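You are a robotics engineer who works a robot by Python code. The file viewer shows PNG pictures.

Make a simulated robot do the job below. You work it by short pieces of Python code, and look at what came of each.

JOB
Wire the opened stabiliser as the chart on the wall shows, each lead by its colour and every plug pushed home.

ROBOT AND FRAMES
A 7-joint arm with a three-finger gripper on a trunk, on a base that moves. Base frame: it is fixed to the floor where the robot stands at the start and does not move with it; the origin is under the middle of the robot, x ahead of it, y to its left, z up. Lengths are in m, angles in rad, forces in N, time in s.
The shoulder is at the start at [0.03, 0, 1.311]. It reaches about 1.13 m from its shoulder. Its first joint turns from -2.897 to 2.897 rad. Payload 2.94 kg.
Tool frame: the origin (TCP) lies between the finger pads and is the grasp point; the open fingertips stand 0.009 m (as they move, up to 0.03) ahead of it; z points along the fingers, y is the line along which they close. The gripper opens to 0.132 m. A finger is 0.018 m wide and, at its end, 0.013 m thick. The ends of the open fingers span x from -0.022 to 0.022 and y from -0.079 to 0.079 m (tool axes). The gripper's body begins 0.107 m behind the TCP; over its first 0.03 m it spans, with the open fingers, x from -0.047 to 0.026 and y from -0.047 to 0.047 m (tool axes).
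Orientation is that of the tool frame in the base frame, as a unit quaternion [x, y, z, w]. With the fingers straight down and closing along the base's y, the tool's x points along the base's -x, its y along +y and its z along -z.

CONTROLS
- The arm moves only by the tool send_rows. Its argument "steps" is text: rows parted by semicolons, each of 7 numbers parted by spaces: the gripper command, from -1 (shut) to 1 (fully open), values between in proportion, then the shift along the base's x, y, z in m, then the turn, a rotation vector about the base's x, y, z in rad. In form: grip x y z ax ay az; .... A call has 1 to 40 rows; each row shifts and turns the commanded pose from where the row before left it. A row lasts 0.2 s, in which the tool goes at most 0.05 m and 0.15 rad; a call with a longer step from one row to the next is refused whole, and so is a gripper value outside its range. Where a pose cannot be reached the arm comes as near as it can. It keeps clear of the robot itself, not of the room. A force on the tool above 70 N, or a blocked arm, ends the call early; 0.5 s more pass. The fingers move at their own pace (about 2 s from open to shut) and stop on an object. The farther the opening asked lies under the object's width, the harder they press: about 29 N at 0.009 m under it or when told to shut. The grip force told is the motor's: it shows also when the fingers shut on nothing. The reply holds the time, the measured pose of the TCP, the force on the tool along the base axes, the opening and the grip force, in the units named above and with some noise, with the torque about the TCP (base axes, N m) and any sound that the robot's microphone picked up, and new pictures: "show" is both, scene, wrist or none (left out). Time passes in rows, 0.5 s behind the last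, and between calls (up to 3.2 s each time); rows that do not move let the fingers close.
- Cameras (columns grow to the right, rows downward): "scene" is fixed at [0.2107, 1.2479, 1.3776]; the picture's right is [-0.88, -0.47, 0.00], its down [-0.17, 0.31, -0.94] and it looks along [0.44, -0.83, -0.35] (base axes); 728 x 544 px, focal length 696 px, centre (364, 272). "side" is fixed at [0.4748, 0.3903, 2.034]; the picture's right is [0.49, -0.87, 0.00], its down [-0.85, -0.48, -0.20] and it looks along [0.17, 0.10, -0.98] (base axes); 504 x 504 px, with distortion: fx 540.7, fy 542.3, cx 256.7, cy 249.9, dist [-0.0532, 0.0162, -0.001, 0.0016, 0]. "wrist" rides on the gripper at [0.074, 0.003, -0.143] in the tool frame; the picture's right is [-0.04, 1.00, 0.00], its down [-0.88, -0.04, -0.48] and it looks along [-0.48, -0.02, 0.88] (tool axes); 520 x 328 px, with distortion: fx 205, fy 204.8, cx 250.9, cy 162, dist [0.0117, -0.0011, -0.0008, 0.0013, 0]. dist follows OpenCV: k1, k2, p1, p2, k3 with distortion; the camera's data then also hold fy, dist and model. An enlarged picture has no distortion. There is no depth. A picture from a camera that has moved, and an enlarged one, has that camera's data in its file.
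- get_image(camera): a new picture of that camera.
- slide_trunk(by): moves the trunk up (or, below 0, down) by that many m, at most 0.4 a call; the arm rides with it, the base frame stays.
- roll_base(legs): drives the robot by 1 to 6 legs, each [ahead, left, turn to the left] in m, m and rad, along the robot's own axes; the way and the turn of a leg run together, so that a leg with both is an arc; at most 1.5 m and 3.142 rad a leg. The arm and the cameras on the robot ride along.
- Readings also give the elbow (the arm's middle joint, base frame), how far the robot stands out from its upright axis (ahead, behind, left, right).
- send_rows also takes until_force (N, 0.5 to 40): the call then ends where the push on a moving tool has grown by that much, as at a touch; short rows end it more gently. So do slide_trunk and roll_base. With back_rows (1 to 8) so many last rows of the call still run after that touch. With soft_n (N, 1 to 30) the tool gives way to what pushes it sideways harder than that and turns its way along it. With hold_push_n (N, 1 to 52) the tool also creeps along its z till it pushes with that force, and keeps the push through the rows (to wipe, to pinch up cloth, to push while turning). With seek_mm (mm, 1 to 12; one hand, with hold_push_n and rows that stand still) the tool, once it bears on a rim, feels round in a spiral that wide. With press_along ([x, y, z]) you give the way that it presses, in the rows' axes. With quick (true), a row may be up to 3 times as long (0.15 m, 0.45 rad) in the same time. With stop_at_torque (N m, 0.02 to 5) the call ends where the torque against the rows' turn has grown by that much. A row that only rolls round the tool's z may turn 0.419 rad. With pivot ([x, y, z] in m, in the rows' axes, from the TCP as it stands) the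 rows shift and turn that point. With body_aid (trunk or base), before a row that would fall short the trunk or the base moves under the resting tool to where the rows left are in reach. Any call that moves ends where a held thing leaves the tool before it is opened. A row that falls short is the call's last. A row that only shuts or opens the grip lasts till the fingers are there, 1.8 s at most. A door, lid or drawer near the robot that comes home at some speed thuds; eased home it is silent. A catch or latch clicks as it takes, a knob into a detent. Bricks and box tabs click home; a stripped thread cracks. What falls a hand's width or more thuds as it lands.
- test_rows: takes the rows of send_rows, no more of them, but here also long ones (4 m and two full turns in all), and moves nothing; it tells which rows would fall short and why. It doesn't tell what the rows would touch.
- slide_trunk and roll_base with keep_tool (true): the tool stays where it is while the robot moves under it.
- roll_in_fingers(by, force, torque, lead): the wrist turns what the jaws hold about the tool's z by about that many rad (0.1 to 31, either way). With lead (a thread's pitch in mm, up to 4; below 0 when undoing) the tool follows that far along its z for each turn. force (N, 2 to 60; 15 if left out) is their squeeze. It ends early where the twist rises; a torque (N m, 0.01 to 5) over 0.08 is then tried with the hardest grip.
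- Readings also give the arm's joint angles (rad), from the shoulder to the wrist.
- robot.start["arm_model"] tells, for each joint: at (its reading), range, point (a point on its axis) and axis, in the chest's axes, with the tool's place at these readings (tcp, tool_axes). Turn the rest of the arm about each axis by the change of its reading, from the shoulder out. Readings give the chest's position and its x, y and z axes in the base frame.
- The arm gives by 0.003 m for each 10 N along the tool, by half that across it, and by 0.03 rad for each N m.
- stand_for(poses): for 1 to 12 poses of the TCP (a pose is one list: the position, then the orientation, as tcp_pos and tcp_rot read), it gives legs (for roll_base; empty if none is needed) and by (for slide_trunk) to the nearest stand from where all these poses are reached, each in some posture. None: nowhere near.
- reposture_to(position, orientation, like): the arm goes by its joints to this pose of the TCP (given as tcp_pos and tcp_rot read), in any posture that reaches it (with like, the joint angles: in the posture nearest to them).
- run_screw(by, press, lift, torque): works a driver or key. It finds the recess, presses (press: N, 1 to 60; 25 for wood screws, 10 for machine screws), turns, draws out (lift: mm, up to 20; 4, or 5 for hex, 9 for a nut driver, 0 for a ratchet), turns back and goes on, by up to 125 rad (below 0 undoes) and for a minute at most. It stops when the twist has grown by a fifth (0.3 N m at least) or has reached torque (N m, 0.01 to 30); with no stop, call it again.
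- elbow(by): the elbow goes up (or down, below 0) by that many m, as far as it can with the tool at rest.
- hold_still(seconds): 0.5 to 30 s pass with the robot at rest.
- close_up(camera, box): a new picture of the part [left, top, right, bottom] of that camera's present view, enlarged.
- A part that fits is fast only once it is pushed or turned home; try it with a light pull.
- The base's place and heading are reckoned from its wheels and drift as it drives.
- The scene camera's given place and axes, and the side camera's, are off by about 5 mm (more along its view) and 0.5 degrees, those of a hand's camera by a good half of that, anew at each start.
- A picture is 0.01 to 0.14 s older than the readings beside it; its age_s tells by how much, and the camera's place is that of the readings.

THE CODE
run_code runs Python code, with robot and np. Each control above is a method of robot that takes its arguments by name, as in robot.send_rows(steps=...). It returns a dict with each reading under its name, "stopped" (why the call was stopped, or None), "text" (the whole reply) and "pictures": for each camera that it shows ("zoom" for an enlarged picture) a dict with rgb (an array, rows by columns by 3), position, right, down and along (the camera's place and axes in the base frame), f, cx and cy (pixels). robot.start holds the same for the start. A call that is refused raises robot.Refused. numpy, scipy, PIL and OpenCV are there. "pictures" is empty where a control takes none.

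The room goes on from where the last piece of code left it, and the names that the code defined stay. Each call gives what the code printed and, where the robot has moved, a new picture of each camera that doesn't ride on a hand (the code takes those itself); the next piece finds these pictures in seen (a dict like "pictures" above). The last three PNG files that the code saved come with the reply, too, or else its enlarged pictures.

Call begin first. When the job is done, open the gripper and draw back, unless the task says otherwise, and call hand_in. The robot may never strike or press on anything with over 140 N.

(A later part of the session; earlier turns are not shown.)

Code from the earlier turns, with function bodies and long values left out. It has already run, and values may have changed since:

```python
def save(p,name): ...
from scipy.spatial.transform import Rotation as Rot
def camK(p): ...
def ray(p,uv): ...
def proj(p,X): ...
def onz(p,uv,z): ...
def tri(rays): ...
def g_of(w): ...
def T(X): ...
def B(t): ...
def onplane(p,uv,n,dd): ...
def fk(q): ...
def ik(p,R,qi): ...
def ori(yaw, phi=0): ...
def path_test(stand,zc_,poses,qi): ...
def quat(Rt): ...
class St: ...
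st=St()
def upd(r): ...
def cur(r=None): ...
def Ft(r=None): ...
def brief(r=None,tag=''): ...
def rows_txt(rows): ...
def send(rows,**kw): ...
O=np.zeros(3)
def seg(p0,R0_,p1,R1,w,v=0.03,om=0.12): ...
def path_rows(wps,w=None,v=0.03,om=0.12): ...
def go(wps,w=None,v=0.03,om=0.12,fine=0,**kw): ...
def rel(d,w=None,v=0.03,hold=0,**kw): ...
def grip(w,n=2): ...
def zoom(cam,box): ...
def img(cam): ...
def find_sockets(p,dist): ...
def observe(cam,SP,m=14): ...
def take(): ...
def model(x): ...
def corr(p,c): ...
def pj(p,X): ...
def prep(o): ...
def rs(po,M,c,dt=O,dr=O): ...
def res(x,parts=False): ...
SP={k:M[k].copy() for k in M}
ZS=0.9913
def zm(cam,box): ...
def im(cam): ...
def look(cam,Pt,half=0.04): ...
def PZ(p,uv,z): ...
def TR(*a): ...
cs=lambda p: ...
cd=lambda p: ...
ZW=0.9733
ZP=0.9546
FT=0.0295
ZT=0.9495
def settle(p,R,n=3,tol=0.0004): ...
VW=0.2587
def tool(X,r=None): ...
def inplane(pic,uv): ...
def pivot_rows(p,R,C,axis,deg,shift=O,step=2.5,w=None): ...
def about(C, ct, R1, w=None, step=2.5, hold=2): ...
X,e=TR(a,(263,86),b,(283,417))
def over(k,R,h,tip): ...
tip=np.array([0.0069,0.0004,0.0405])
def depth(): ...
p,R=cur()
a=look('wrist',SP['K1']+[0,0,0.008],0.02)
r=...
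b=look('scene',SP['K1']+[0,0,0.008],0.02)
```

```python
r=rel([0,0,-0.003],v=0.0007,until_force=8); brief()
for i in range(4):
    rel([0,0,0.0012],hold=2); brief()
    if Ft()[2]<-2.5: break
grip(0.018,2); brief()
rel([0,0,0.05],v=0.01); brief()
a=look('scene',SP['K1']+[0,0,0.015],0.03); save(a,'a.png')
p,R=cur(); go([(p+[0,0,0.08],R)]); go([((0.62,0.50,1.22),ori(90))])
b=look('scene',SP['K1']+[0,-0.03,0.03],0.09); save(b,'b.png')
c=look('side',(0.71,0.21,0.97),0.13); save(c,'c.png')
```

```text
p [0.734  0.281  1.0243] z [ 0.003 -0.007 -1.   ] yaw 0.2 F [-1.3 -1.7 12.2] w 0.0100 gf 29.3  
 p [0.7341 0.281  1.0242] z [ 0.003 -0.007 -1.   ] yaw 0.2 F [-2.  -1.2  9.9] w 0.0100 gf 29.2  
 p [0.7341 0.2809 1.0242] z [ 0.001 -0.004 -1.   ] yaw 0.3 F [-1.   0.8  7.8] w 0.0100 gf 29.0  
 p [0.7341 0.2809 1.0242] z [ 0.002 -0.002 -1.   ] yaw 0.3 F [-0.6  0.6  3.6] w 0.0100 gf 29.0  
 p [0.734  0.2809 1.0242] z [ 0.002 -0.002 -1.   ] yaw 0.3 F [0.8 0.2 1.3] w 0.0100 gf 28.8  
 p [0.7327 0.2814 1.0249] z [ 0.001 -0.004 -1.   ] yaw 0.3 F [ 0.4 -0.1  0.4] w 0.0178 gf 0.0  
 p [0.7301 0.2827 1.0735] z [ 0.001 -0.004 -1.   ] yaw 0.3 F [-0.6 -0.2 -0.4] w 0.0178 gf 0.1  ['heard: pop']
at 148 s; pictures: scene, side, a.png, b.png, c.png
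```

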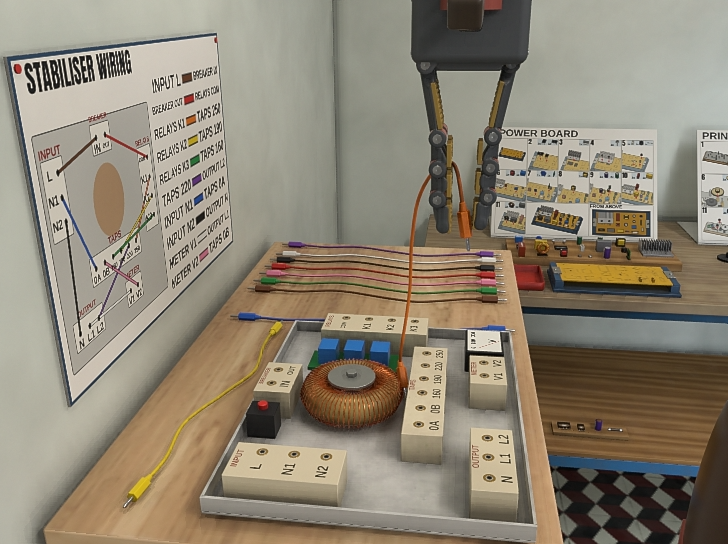

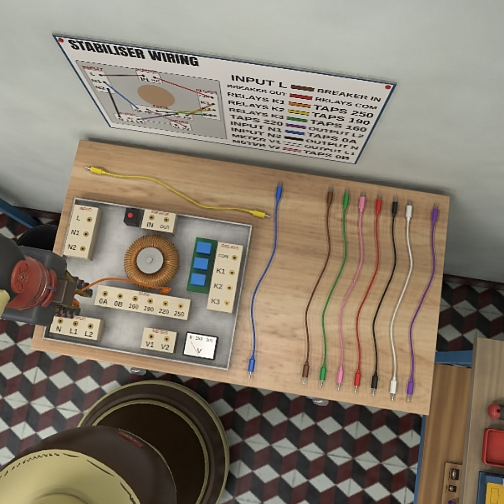

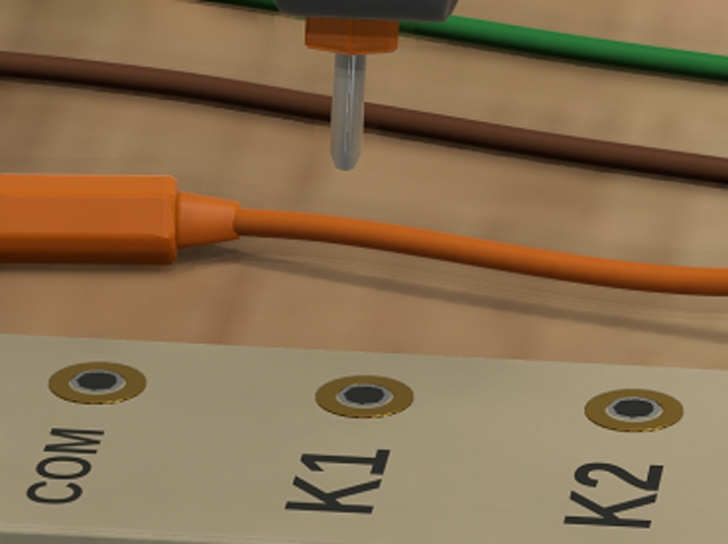

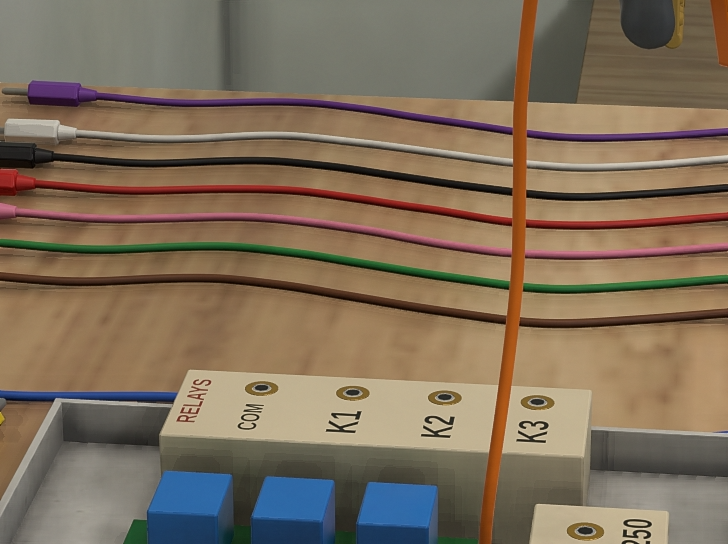

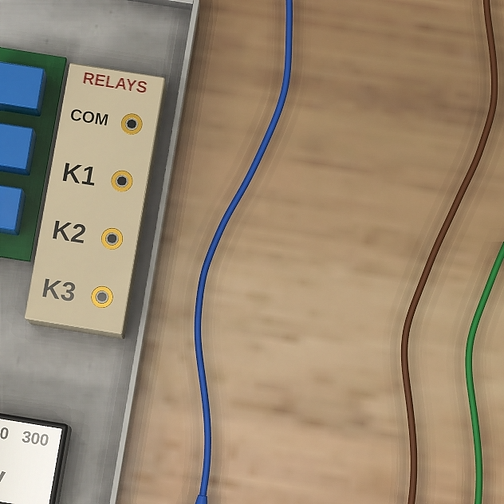

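```python
brief(); p,R=cur()
a=look('scene',p+[0,0,0.0],0.055); save(a,'a.png')
b=look('wrist',p+[0,0,0.02],0.05); save(b,'b.png')
c=look('side',p+[0,0,0.02],0.05); save(c,'c.png')
```

```text
p [0.6198 0.5011 1.2193] z [-0.002 -0.001 -1.   ] yaw 90.0 F [ 0.1 -0.7 -1.1] w 0.0178 gf 0.0
at 148 s; pictures: a.png, b.png, c.png
```

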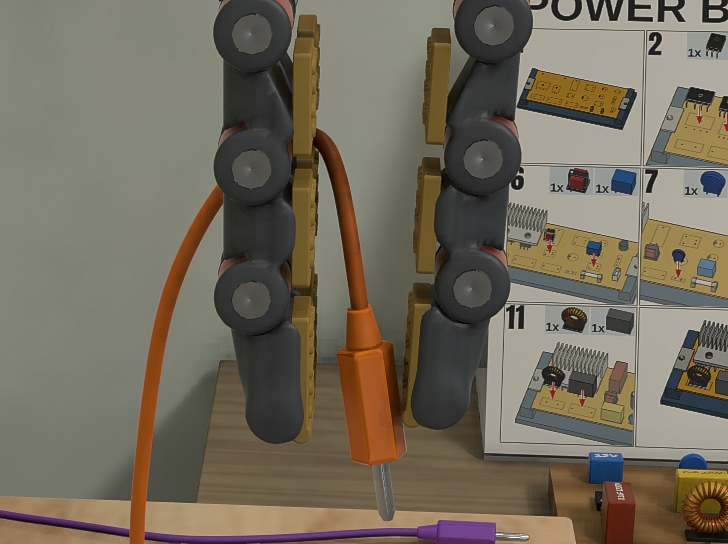

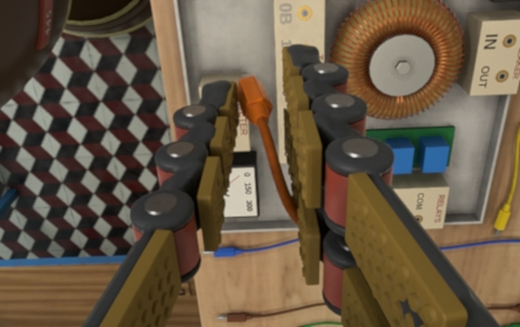

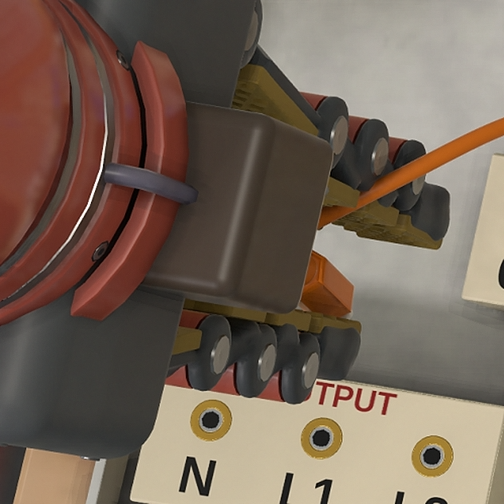

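```python
b2=look('wrist',p+[0,0,-0.01],0.025); save(b2,'b.png')
for n,s_,w_ in [('rear',(366,348),(259,110)),('front',(378,458),(248,82)),('cable',(335,160),(285,195))]:
    X,e=TR(a,s_,b,w_); print(n,tool(X),e)
c=look('scene',(0.67,0.43,1.0),0.05); save(c,'c.png')
```

```text
rear [ 0.0018 -0.0008  0.0154] [0.0003 0.0003]
front [ 0.0043 -0.0048  0.038 ] [0.0003 0.0003]
cable [-0.0119  0.0069 -0.0202] [0.0002 0.0002]
at 148 s; pictures: b.png, c.png
```

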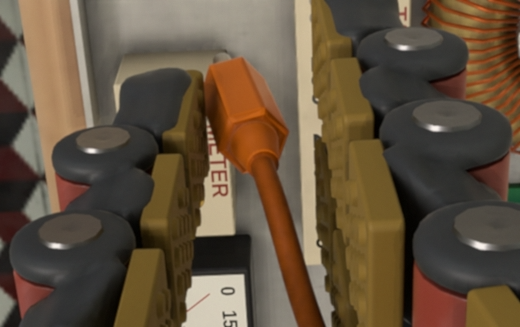

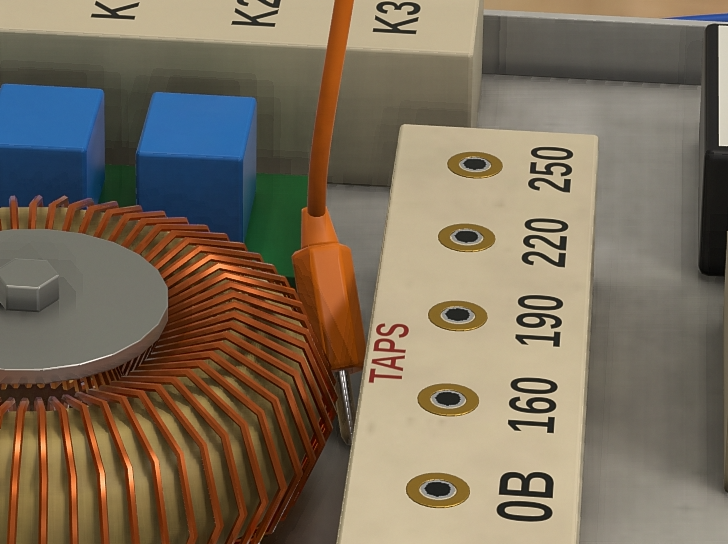

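```python
grip(0.002,3); brief()
p,R=cur()
r=rel([0,0,0.07],v=0.01,until_force=4); brief()
go([((0.70,0.30,1.30),ori(45)),((0.80,0.15,1.29),ori(0))],v=0.02); brief()
upd(robot.hold_still(seconds=2)); p,R=cur()
a=look('scene',p+[0,0,-0.01],0.055); save(a,'a.png')
b=look('wrist',p+[0,0,-0.02],0.03); save(b,'b.png')
```

```text
p [0.6217 0.502  1.2195] z [-0.003 -0.002 -1.   ] yaw 89.8 F [-0.1 -0.2 -0.3] w 0.0105 gf 29.3  
 p [0.6207 0.5014 1.2889] z [-0.003 -0.002 -1.   ] yaw 89.8 F [ 1.1  0.8 -0.8] w 0.0105 gf 29.2  
 p [0.8003 0.1501 1.2898] z [-0.004 -0.001 -1.   ] yaw 0.1 F [-0.5 -0.1 -0.2] w 0.0105 gf 29.1
at 160 s; pictures: scene, side, a.png, b.png
```

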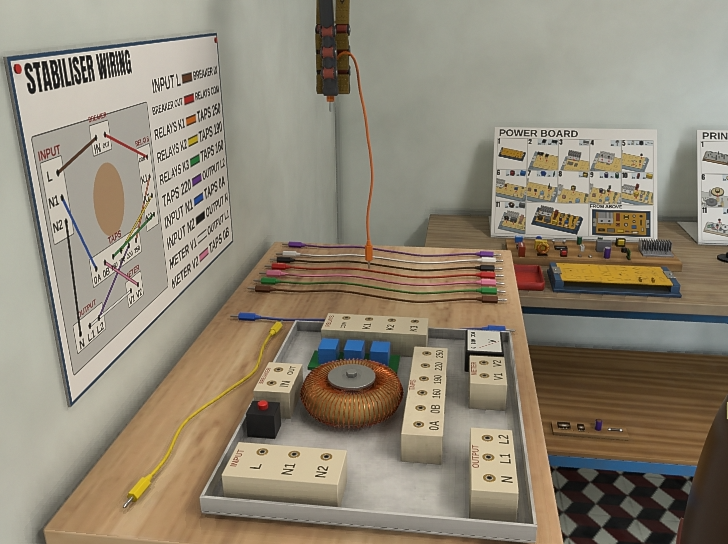

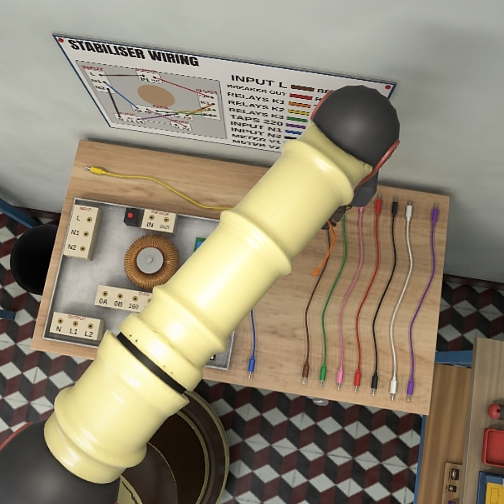

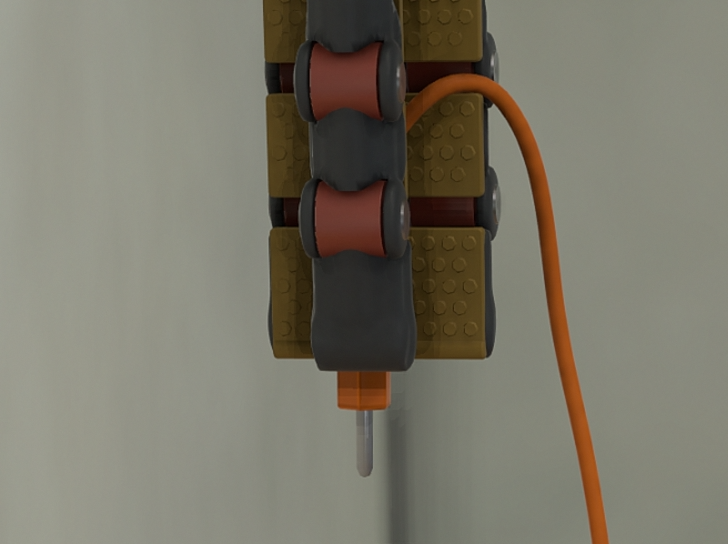

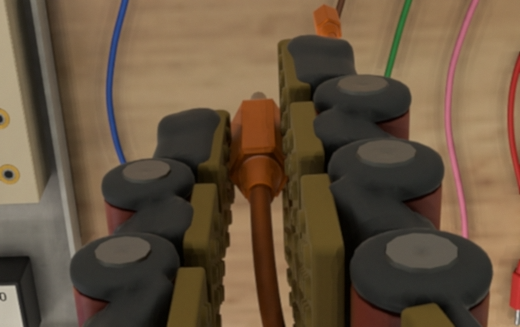

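```python
X,e=TR(a,(365,472),b,(259,97)); print(tool(X),e,inplane(a,(365,477)),inplane(a,(364,403)))
go([((0.79,0.21,1.29),ori(90))],v=0.02); upd(robot.hold_still(seconds=1)); brief()
s=im('scene'); d=im('side')
a=look('scene',(0.79,0.15,1.03),0.08); save(a,'a.png')
b=look('wrist',(0.79,0.15,1.03),0.08); save(b,'b.png')
```

```text
[ 0.0014 -0.      0.05  ] [0.0004 0.0004] [ 0.0011 -0.      0.0508] [ 0.0009 -0.      0.036 ]
 p [0.7887 0.2091 1.2917] z [ 0.002  0.001 -1.   ] yaw 89.8 F [-0.3 -0.2 -0.4] w 0.0105 gf 28.6
at 166 s; pictures: scene, side, a.png, b.png
```

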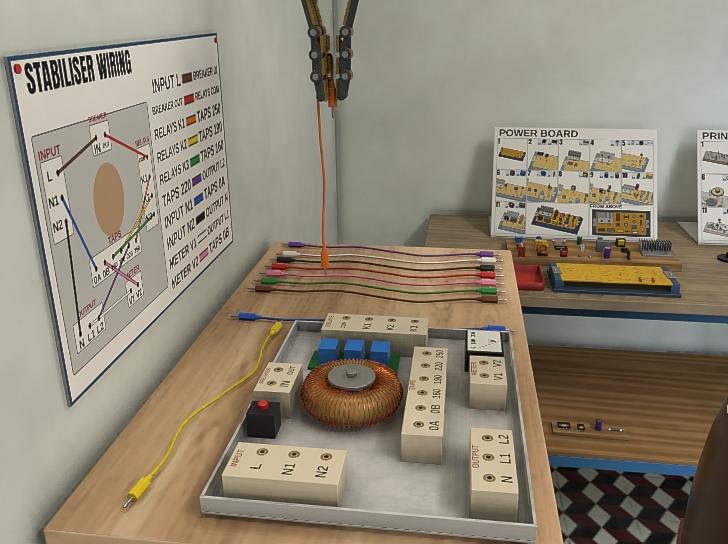

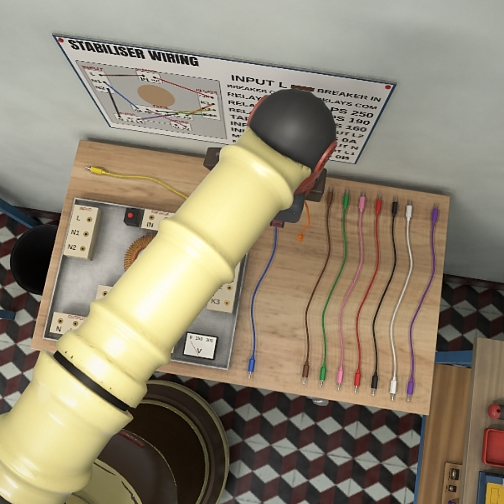

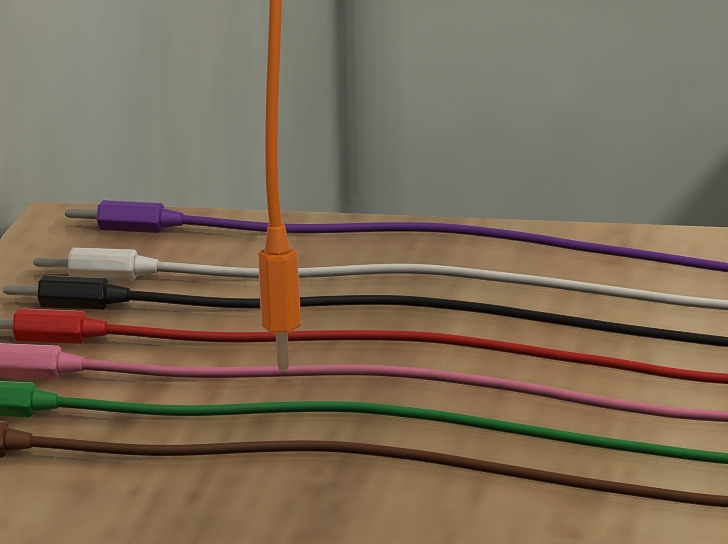

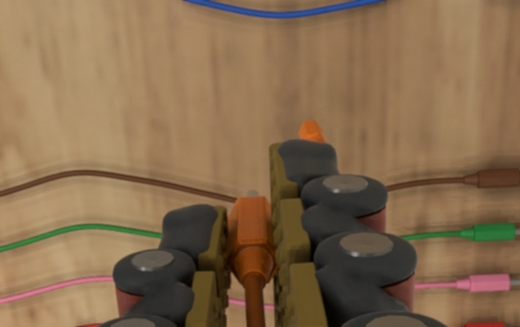

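```python
X,e=TR(a,(281,325),b,(312,128)); print(X,e)
tip=np.array([0.0012,0,0.0505])
p,R=cur(); dz=(X[2]-0.015)-ZT
go([(p+[0.80-X[0],0.155-X[1],-dz],R)],v=0.015)
p,R=cur()
go([(p+[-0.05,0,-0.035],R),(p+[-0.10,0.02,-0.10],R),(over('K1',R,0.03,tip),R)],v=0.015); brief()
p,R=cur(); rel(over('K1',ori(90),0.004,tip)-p,v=0.005,hold=2); p,R=cur(); print(p+R@tip-SP['K1'])
b=look('scene',SP['K1']+[0,0,0.03],0.05); save(b,'b.png')
a=look('wrist',SP['K1']+[0,0,0.008],0.02); save(a,'c.png')
```

```text
[0.8147 0.162  1.0166] [0.0017 0.0017]
 p [0.7332 0.2819 1.071 ] z [ 0.002  0.001 -1.   ] yaw 89.8 F [-0.2  0.2  0.3] w 0.0105 gf 28.4  
[0.0009 0.0019 0.0041]
at 173 s; pictures: scene, side, b.png, c.png
```

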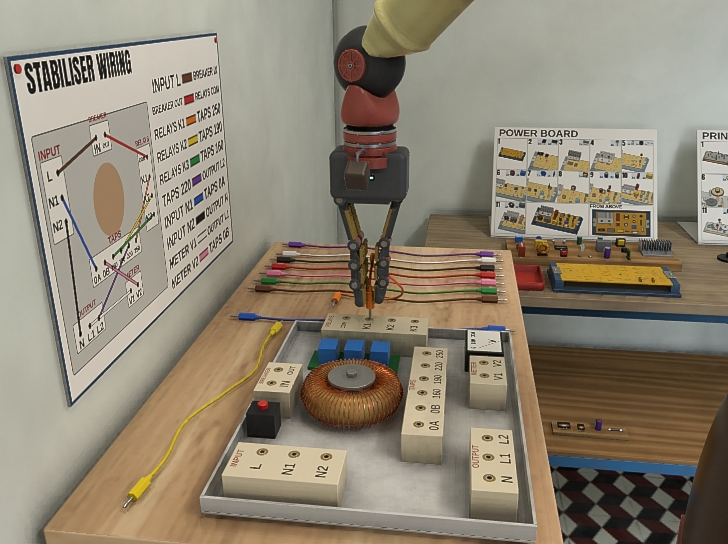

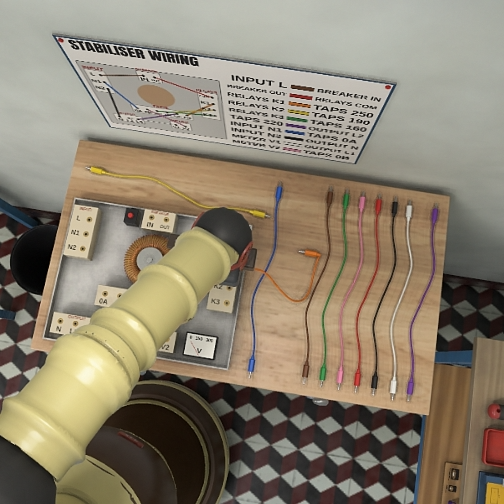

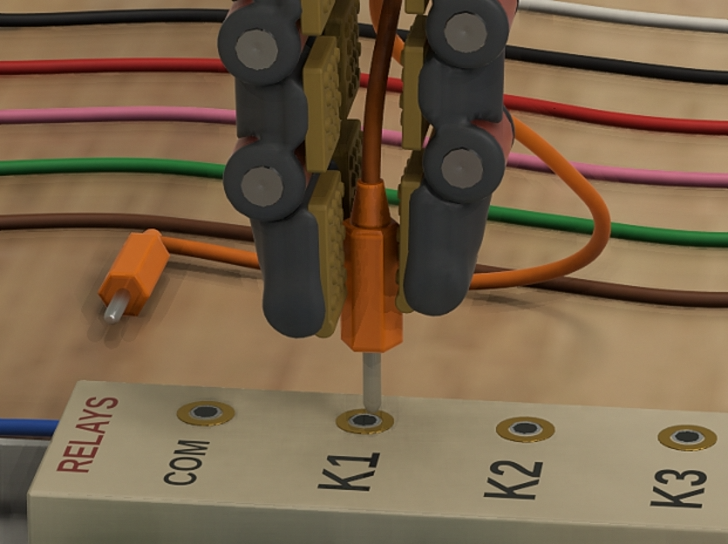

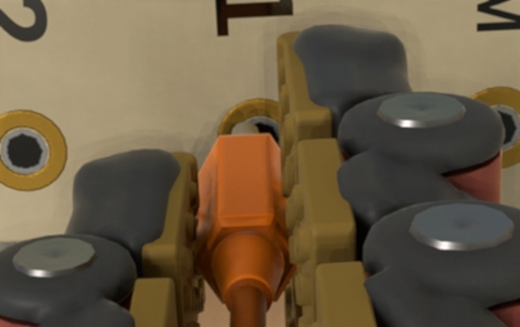

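```python
X,e=TR(a,(246,129),b,(373,408)); print(X-SP['K1'],e,tool(X))
print('sock',PZ(a,(256,136),ZS)-SP['K1'],PZ(b,(365,421),ZS)-SP['K1'], PZ(a,(24,151),ZS)-SP['K2'])
d=SP['K1']-X; d[2]=0
rel(d,hold=2); brief()
b=look('scene',SP['K1']+[0,0,0.008],0.02); save(b,'b.png')
a=look('wrist',SP['K1']+[0,0,0.008],0.02); save(a,'c.png')
```

```text
[-0.0017  0.0031  0.004 ] [0.0002 0.0002] [ 0.0024 -0.0026  0.0506]
sock [-0.0004  0.0007  0.0001] [-0.0001  0.0005  0.0001] [0.0001 0.0002 0.0001]
 p [0.7338 0.2775 1.0454] z [ 0.002  0.001 -1.   ] yaw 89.8 F [0.3 0.3 0. ] w 0.0105 gf 29.4
at 174 s; pictures: scene, side, b.png, c.png
```

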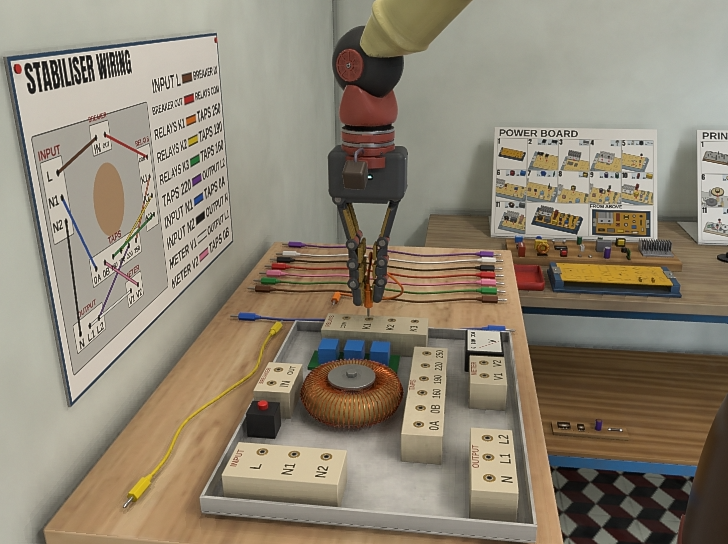

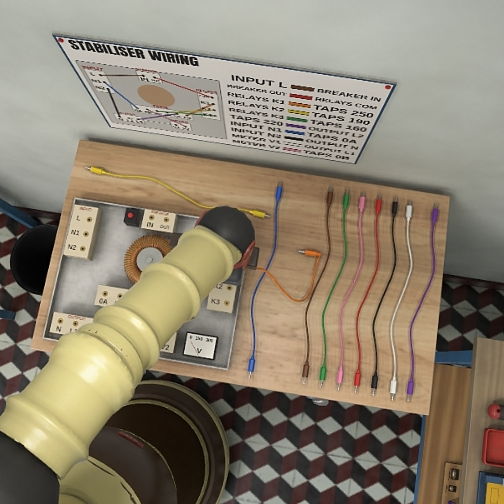

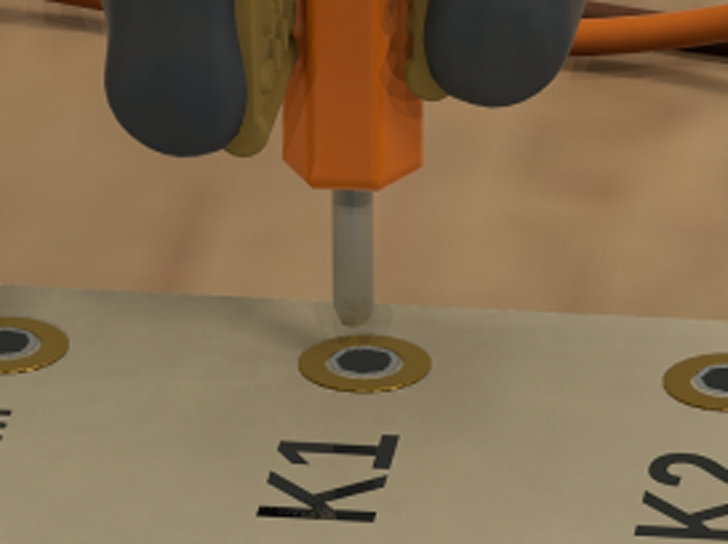

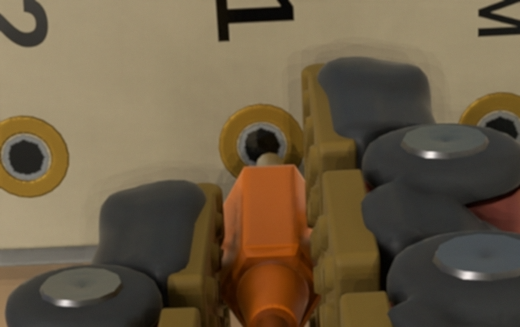

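```python
X,e=TR(a,(269,160),b,(353,321)); print(X-SP['K1'],e,tool(X)); tip=tool(X)
d=SP['K1']-X; d[2]=-0.002; rel(d,hold=1)
for i in range(8):
    r=rel([0,0,-0.003],v=0.001,until_force=12); brief(tag='d=%.4f'%depth())
    if r['stopped'] or Ft()[2]>14 or 'snap' in r['text']: break
b=look('scene',SP['K1']+[0,0,0.008],0.02); save(b,'b.png')
```

```text
[ 0.0011 -0.0014  0.0029] [0. 0.] [ 0.0023 -0.0004  0.0513]
d=0.0035 p [0.734  0.2782 1.0391] z [ 0.  0. -1.] yaw 89.8 F [-1.1 -0.1 -0.2] w 0.0099 gf 28.7  
d=0.0030 p [0.7349 0.2786 1.0396] z [ 0.  0. -1.] yaw 89.8 F [-2.  -0.   2.8] w 0.0099 gf 29.0  
d=0.0070 p [0.7333 0.2788 1.0356] z [-0.003  0.005 -1.   ] yaw 89.6 F [-2.2  0.2  2.8] w 0.0099 gf 29.4  
d=0.0083 p [0.7334 0.2792 1.0343] z [ 0.001  0.003 -1.   ] yaw 89.8 F [-0.4  1.4  7.7] w 0.0099 gf 29.0  
d=0.0097 p [0.733  0.2786 1.0329] z [-0.002  0.003 -1.   ] yaw 89.8 F [-3.7  0.4  8.8] w 0.0099 gf 29.0  
d=0.0134 p [0.7342 0.2787 1.0292] z [ 0.001  0.003 -1.   ] yaw 89.8 F [-1.9  0.9  8.6] w 0.0099 gf 28.9  ['heard: snap']
at 180 s; pictures: scene, side, b.png
```

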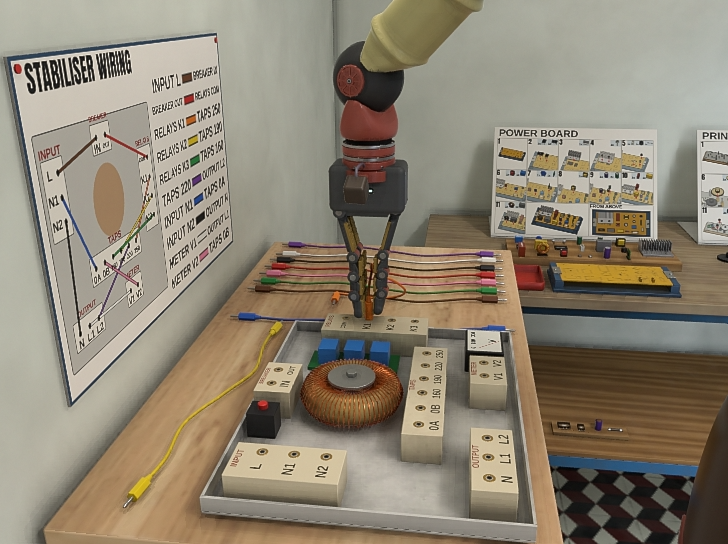

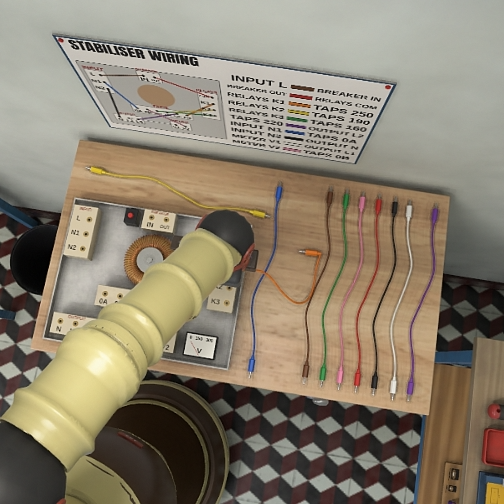

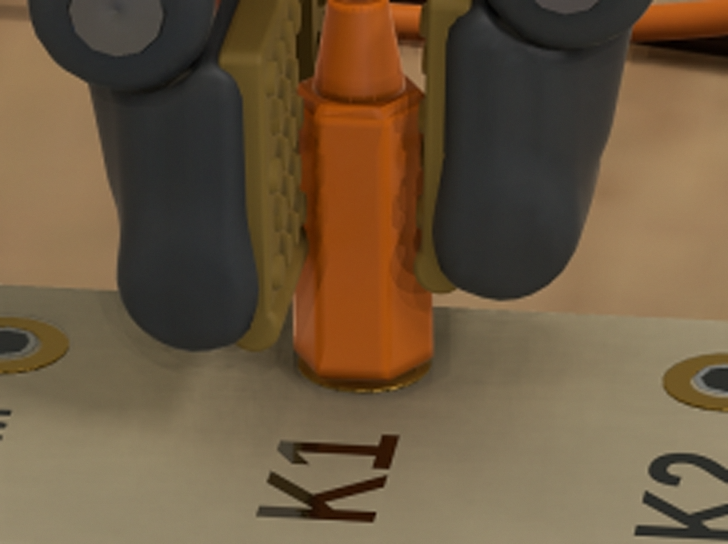

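```python
r=rel([0,0,-0.004],v=0.001,until_force=8); brief(tag='d=%.4f'%depth())
rel([0,0,0.003],hold=1); brief()
grip(0.020,2); brief()
b=look('scene',SP['K1']+[0,0,0.04],0.05); save(b,'a.png')
p,R=cur()
r=rel(R[:,0]*0.045+[0,0,0.005],v=0.003,until_force=2.5); brief()
b=look('scene',SP['K1']+[0,0,0.04],0.05); save(b,'b.png')
a=look('wrist',SP['K1']+[0,0,0.03],0.05); save(a,'c.png')
```

```text
d=0.0137 p [0.7341 0.2787 1.0289] z [ 0.001  0.003 -1.   ] yaw 89.8 F [-2.5  2.  14.4] w 0.0099 gf 28.8  
 p [0.7343 0.2787 1.0289] z [-0.005  0.004 -1.   ] yaw 89.8 F [-5.   0.8  9. ] w 0.0099 gf 29.1  
 p [0.7345 0.2788 1.0294] z [ 0.001  0.003 -1.   ] yaw 89.8 F [ 0.2 -0.  -0.4] w 0.0198 gf 0.0  
 p [0.7326 0.3228 1.0271] z [-0.002  0.003 -1.   ] yaw 89.8 F [-0.4 -0.3  0.1] w 0.0198 gf 0.0
at 187 s; pictures: scene, side, a.png, b.png, c.png
```

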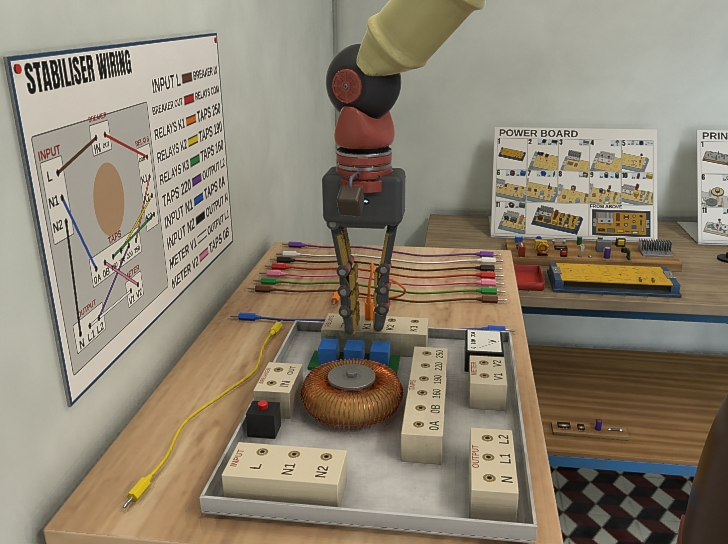

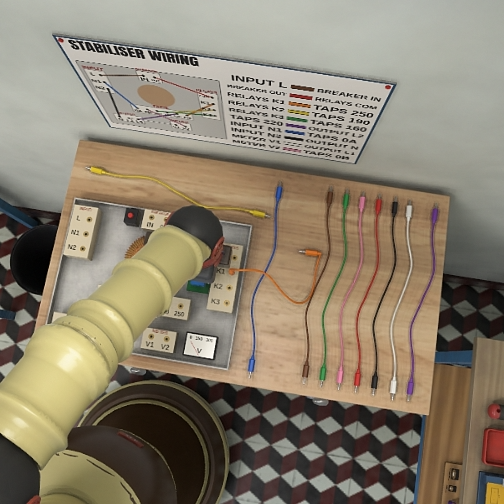

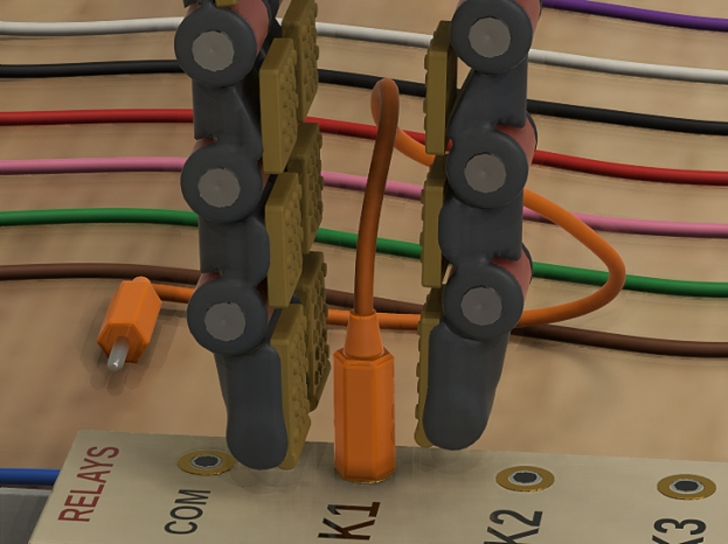

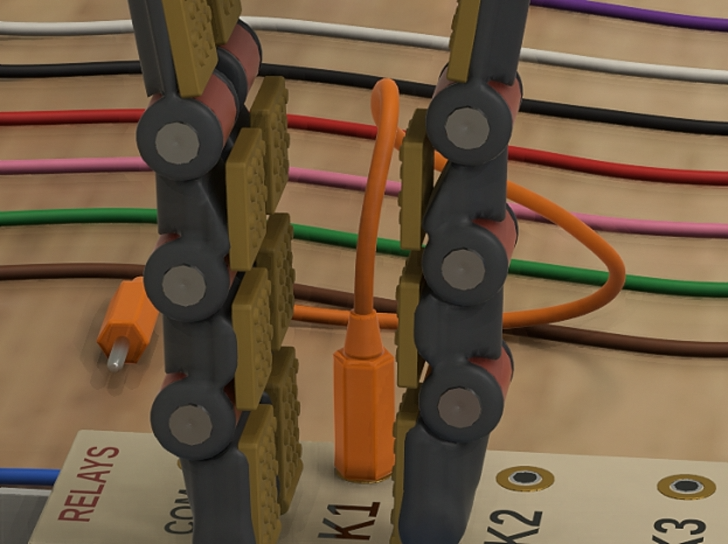

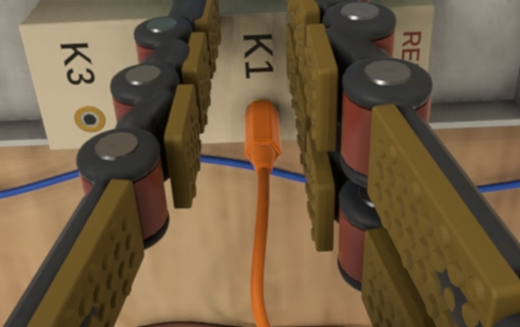

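```python
r=rel([0,0.0,0.09],v=0.005,until_force=2.5); brief()
go([((0.68,0.45,1.16),ori(90))]); upd(robot.hold_still(seconds=1))
c=look('side',(0.73,0.17,0.96),0.09); save(c,'c.png')
p0,_=cur(); cum=np.zeros(3)
for d in [(0,0,-0.001),(0,0,-0.001),(0,0,-0.001),(0,0,-0.003),(0,0,0.002),(0.002,0,0),(0,0.002,0),(0,0,0),(0,0,0),(-0.001,0,0),(0,-0.001,0),(0,0,-0.02),(0,0,0),(0,0,0.02),(0,0,0)]:
    rel(d,v=0.004); cum+=d; e1=cur()[0]-p0-cum; upd(robot.hold_still(seconds=1)); print(d,(e1*1000).round(1),((cur()[0]-p0-cum)*1000).round(1),st.r['chest position'])
```

```text
p [0.7336 0.3233 1.1193] z [ 0.001  0.003 -1.   ] yaw 89.8 F [ 0.1 -0.9  0.7] w 0.0198 gf 0.0  
(0, 0, -0.001) [0.5 1.4 1.1] [0.6 1.4 1.2] [-0.0086, 0.5451, 1.1949]
(0, 0, -0.001) [0.9 1.  1.7] [1.  1.  1.8] [-0.0086, 0.5451, 1.1949]
(0, 0, -0.001) [1.  1.  2.9] [1.  1.  2.8] [-0.0086, 0.5451, 1.1949]
(0, 0, -0.003) [0.6 1.  2. ] [0.4 1.2 2.5] [-0.0086, 0.5451, 1.1949]
(0, 0, 0.002) [0.4 1.3 1.3] [0.4 1.3 1.2] [-0.0086, 0.5451, 1.1949]
(0.002, 0, 0) [ 1.5  1.1 -0.2] [1.5 3.6 0.5] [-0.0086, 0.5451, 1.1949]
(0, 0.002, 0) [ 1.3  2.2 -0. ] [1.3 2.  0.1] [-0.0085, 0.5451, 1.1949]
(0, 0, 0) [1.3 2.  0.1] [1.3 2.  0.1] [-0.0085, 0.5451, 1.1949]
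(0, 0, 0) [ 1.3  2.  -0. ] [1.3 2.  0.1] [-0.0085, 0.5451, 1.1949]
(-0.001, 0, 0) [-0.4  1.5  2.2] [-0.2  1.4  2.1] [-0.0085, 0.5451, 1.1949]
(0, -0.001, 0) [-0.3  0.8  2.3] [-0.3  0.9  2.3] [-0.0086, 0.5451, 1.1949]
(0, 0, -0.02) [1.3 1.3 0.2] [1.2 1.2 0.4] [-0.0085, 0.5451, 1.1949]
(0, 0, 0) [1.2 1.3 0.4] [1.2 1.3 0.4] [-0.0085, 0.5451, 1.1949]
(0, 0, 0.02) [0.2 2.8 2.9] [0.6 1.7 2.1] [-0.0085, 0.5451, 1.1949]
(0, 0, 0) [0.6 1.7 2.1] [0.6 1.7 2.1] [-0.0086, 0.5451, 1.1949]
at 217 s; pictures: scene, side, c.png
```

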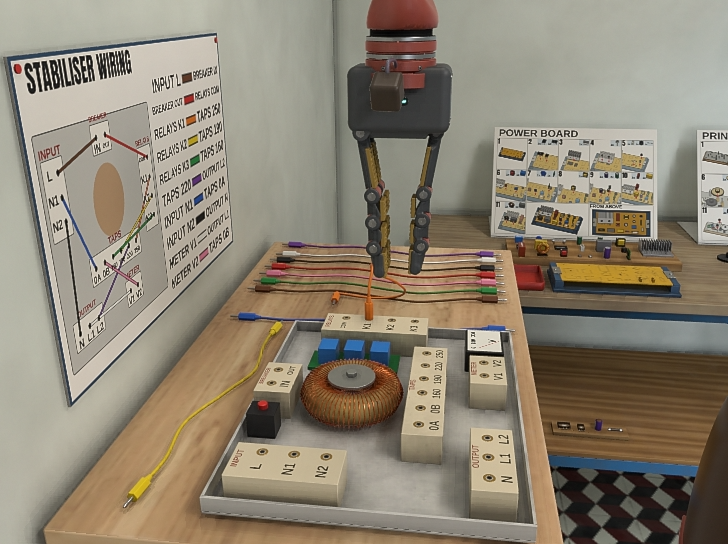

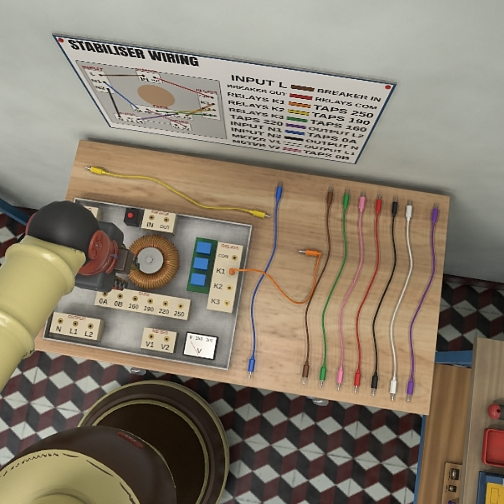

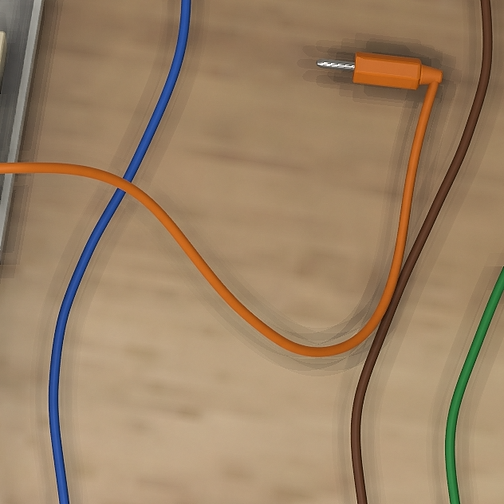

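```python
st.cp,st.cR=cur()
_cur_meas=cur
def send(rows,**kw):
    r=None
    for i in range(0,len(rows),40):
        ch=rows[i:i+40]; p0=st.cp.copy()
        r=upd(robot.send_rows(steps=rows_txt(ch),**kw)); st.w=ch[-1][0]
        pm,Rm=cur()
        h=[l for l in r['text'].split('\n') if l.startswith('heard') or 'short' in l]
        if h: print('   >>',h); st.heard+=h
        if r['stopped']:
            st.cp,st.cR=pm,Rm
            d=sum(x[1] for x in ch)
            if "row's line" in r['stopped'] and np.linalg.norm(d)>1e-6 and len({tuple(np.round(x[1],6)) for x in ch if np.any(x[1])})==1:
                d=d/np.linalg.norm(d); st.cp=p0+d*((pm-p0)@d)
            break
        for w,dp,dr in ch:
            st.cp=st.cp+dp; st.cR=Rot.from_rotvec(dr).as_matrix()@st.cR
        if np.linalg.norm(Ft())<1.6:
            k=0.25 if np.linalg.norm(pm-st.cp)<0.005 else 0.8
            st.cp=st.cp+k*(pm-st.cp); st.cR=Rot.from_rotvec(0.4*Rot.from_matrix(Rm@st.cR.T).as_rotvec()).as_matrix()@st.cR
    return r
st.heard=[]
def path_rows(wps,w=None,v=0.03,om=0.12):
    w=st.w if w is None else w
    p,R=st.cp.copy(),st.cR.copy(); rows=[]
    for p1,R1 in wps:
        p1=p if p1 is None else np.array(p1,float); R1=R if R1 is None else R1
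        rows+=seg(p,R,p1,R1,w,v,om); p,R=p1,R1
    return rows,p,R
def go(wps,w=None,v=0.03,om=0.12,hold=1,**kw):
    rows,p,R=path_rows(wps,w,v,om)
    return send(rows+[(rows[-1][0],O,O)]*hold,**kw)
def about(C,ct,R1,w=None,step=2.5,hold=1):
    w=st.w if w is None else w
    p,R=st.cp.copy(),st.cR.copy(); ct=np.array(ct,float); C0=p+R@ct; dr=Rot.from_matrix(R1@R.T).as_rotvec()
    n=max(1,int(np.ceil(np.degrees(np.linalg.norm(dr))/step)),int(np.ceil(np.linalg.norm(C-C0)/0.01))); rows=[]
    for i in range(1,n+1):
        Ri=Rot.from_rotvec(dr*i/n).as_matrix()@R; pi=C0+(C-C0)*i/n-Ri@ct
        rows.append((w,pi-p,dr/n)); p=pi
    return rows+[(w,O,O)]*hold
def yawof(R): return np.degrees(np.arctan2(-R[0,1],R[1,1])+np.pi)
def brief(r=None,tag=''):
    r=r or st.r; p,R=cur(r)
    print(tag,'p',p,'z',R[:,2].round(2),'yaw %.0f'%yawof(R),'F',Ft(r).round(1),'w %.1f'%(r['grip_width']*1000),'gf',r['finger_force'],'STOP:'+str(r['stopped'])[:60] if r['stopped'] else '')
def yaw_now():
    # continuous yaw in the range that joint 7 allows
    q=st.r['joint angles']; y0=yawof(cur()[1]); est=180+np.degrees(-q[6]-q[0])-19.5
    return y0+360*np.round((est-y0)/360)
def travel(p,yaw,zmin=None,v=0.025,w=None,**kw):
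    y0=yaw_now(); p0=st.cp.copy(); p=np.array(p,float); wps=[]
    a=p0.copy(); b=p.copy()
    if zmin is not None:
        a[2]=max(a[2],zmin); b[2]=max(b[2],zmin)
        if a[2]>p0[2]+1e-4: wps.append((a,None))
    n=max(1,int(np.ceil(abs(yaw-y0)/60)))
    for i in range(1,n+1): wps.append((a+(b-a)*i/n,ori(y0+(yaw-y0)*i/n)))
    if b[2]>p[2]+1e-4: wps.append((p,None))
    return go(wps,v=v,w=w,**kw)
def plugpose(pic,f,r,z=ZP):
    F=PZ(pic,f,z); Rr=PZ(pic,r,z); d=F-Rr; print('plug len %.1f'%(np.linalg.norm(d)*1000),(F+Rr)/2,'yaw %.1f'%(np.degrees(np.arctan2(d[1],d[0]))%360))
    return (F+Rr)/2,np.degrees(np.arctan2(d[1],d[0]))%360
def pick(c,yaw,zmin=1.12,off=0.003,wo=0.021,zt=ZT):
    R=ori(yaw); t=np.array([c[0],c[1],0])+R[:,0]*off
    travel(t+[0,0,zt+0.06],yaw,zmin=zmin,w=wo)
    r=go([(t+[0,0,zt+FT+0.005],R)],v=0.004,until_force=4)
    if r['stopped']: brief(tag='EARLY'); return False
    r=rel([0,0,-0.010],v=0.001,until_force=2.5); brief(tag='table')
    if abs(cur()[0][2]-zt-FT)>0.0022: print('odd height'); return False
    grip(0.004,3); brief(tag='grip')
    if not 0.0093<st.r['grip_width']<0.0125: return False
    r=rel([0,0,0.04],v=0.005,until_force=6); brief(tag='lift'); return not r['stopped']
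def pivot(C,yaw,phis=(15,30,45,55,63),cts=None):
    C=np.array([C[0],C[1],ZW+0.0055]); R=ori(yaw)
    go([(C+[0,0,0.033],R)],v=0.004)
    r=rel([0,0,-0.014],v=0.001,until_force=2.5); brief(tag='wall'); z0=tool(C)[2]
    if not r['stopped'] or not 0.0215<z0<0.0285: print('odd wall height',z0); return False
    grip(0.0085,2)
    for ph in phis:
        ct=np.array([-0.0005,0,min(z0,0.0245)-0.0015*min(1,ph/30)])
        for k in range(3):
            r=send(about(C,ct,ori(yaw,ph)))
            if not r['stopped']: break
        brief(tag='phi%d %s'%(ph,(tool(C)*1000).round(1)))
        if np.linalg.norm(Ft())>22: return False
    grip(0.005,2)
    rel([0,0,0.03],v=0.01); send(about(C+[0,0,0.04],[0,0,0.022],ori(yaw,0),step=5)); brief(tag='up'); return True
print(yaw_now())
pc,py=plugpose(c,(355,68),(420,73))
ok=pick(pc,py); p,R=cur()
a=look('wrist',p+R@[0,0,0.025],0.03); save(a,'a.png')
```

```text
89.59068015061496
plug len 23.7 [0.8042 0.1306 0.9546] yaw 94.5
table p [0.8051 0.1319 0.9791] z [-0.  0. -1.] yaw 95 F [-0.9 -0.2  0.3] w 21.3 gf 0.1 STOP:stopped in row 7: the force on the tool changed by as much a
grip p [0.805  0.1325 0.9794] z [-0. -0. -1.] yaw 95 F [-0.1 -0.  -0.1] w 11.5 gf 17.0 
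lift p [0.8033 0.1327 1.0195] z [-0. -0. -1.] yaw 95 F [ 0.5  0.5 -0.3] w 11.5 gf 16.9
at 230 s; pictures: scene, side, a.png
```

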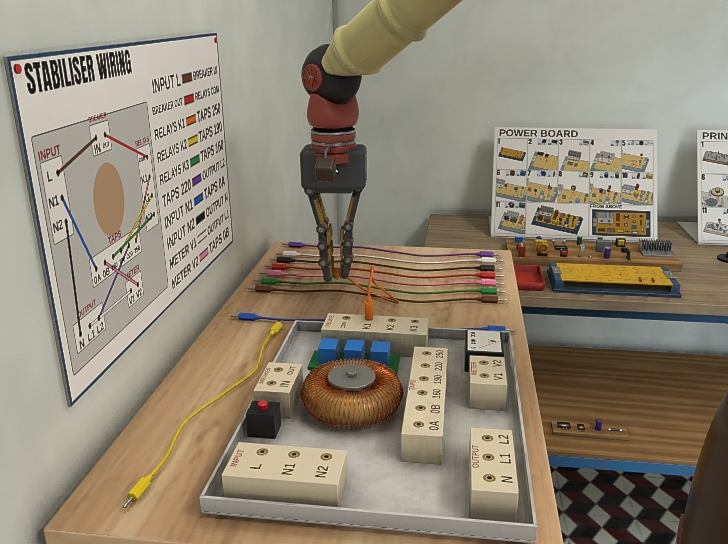

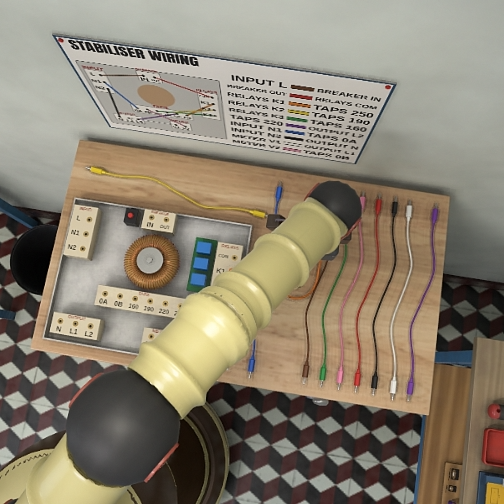

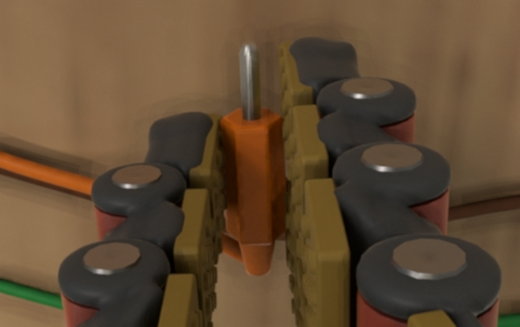

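```python
CR=(0.62,VW)
travel((0.66,0.15,1.08),45,zmin=1.08,v=0.02); travel((0.62,VW,1.03),0,zmin=1.08,v=0.02); brief()
p,R=cur()
a=look('wrist',p+R@[0,0,0.025],0.05); save(a,'a.png')
b=look('scene',(0.65,0.24,1.01),0.07); save(b,'b.png')
```

```text
p [0.6198 0.2587 1.0309] z [ 0.   -0.01 -1.  ] yaw 0 F [-0.8 -0.9 -0.5] w 11.5 gf 17.3
at 236 s; pictures: scene, side, a.png, b.png
```

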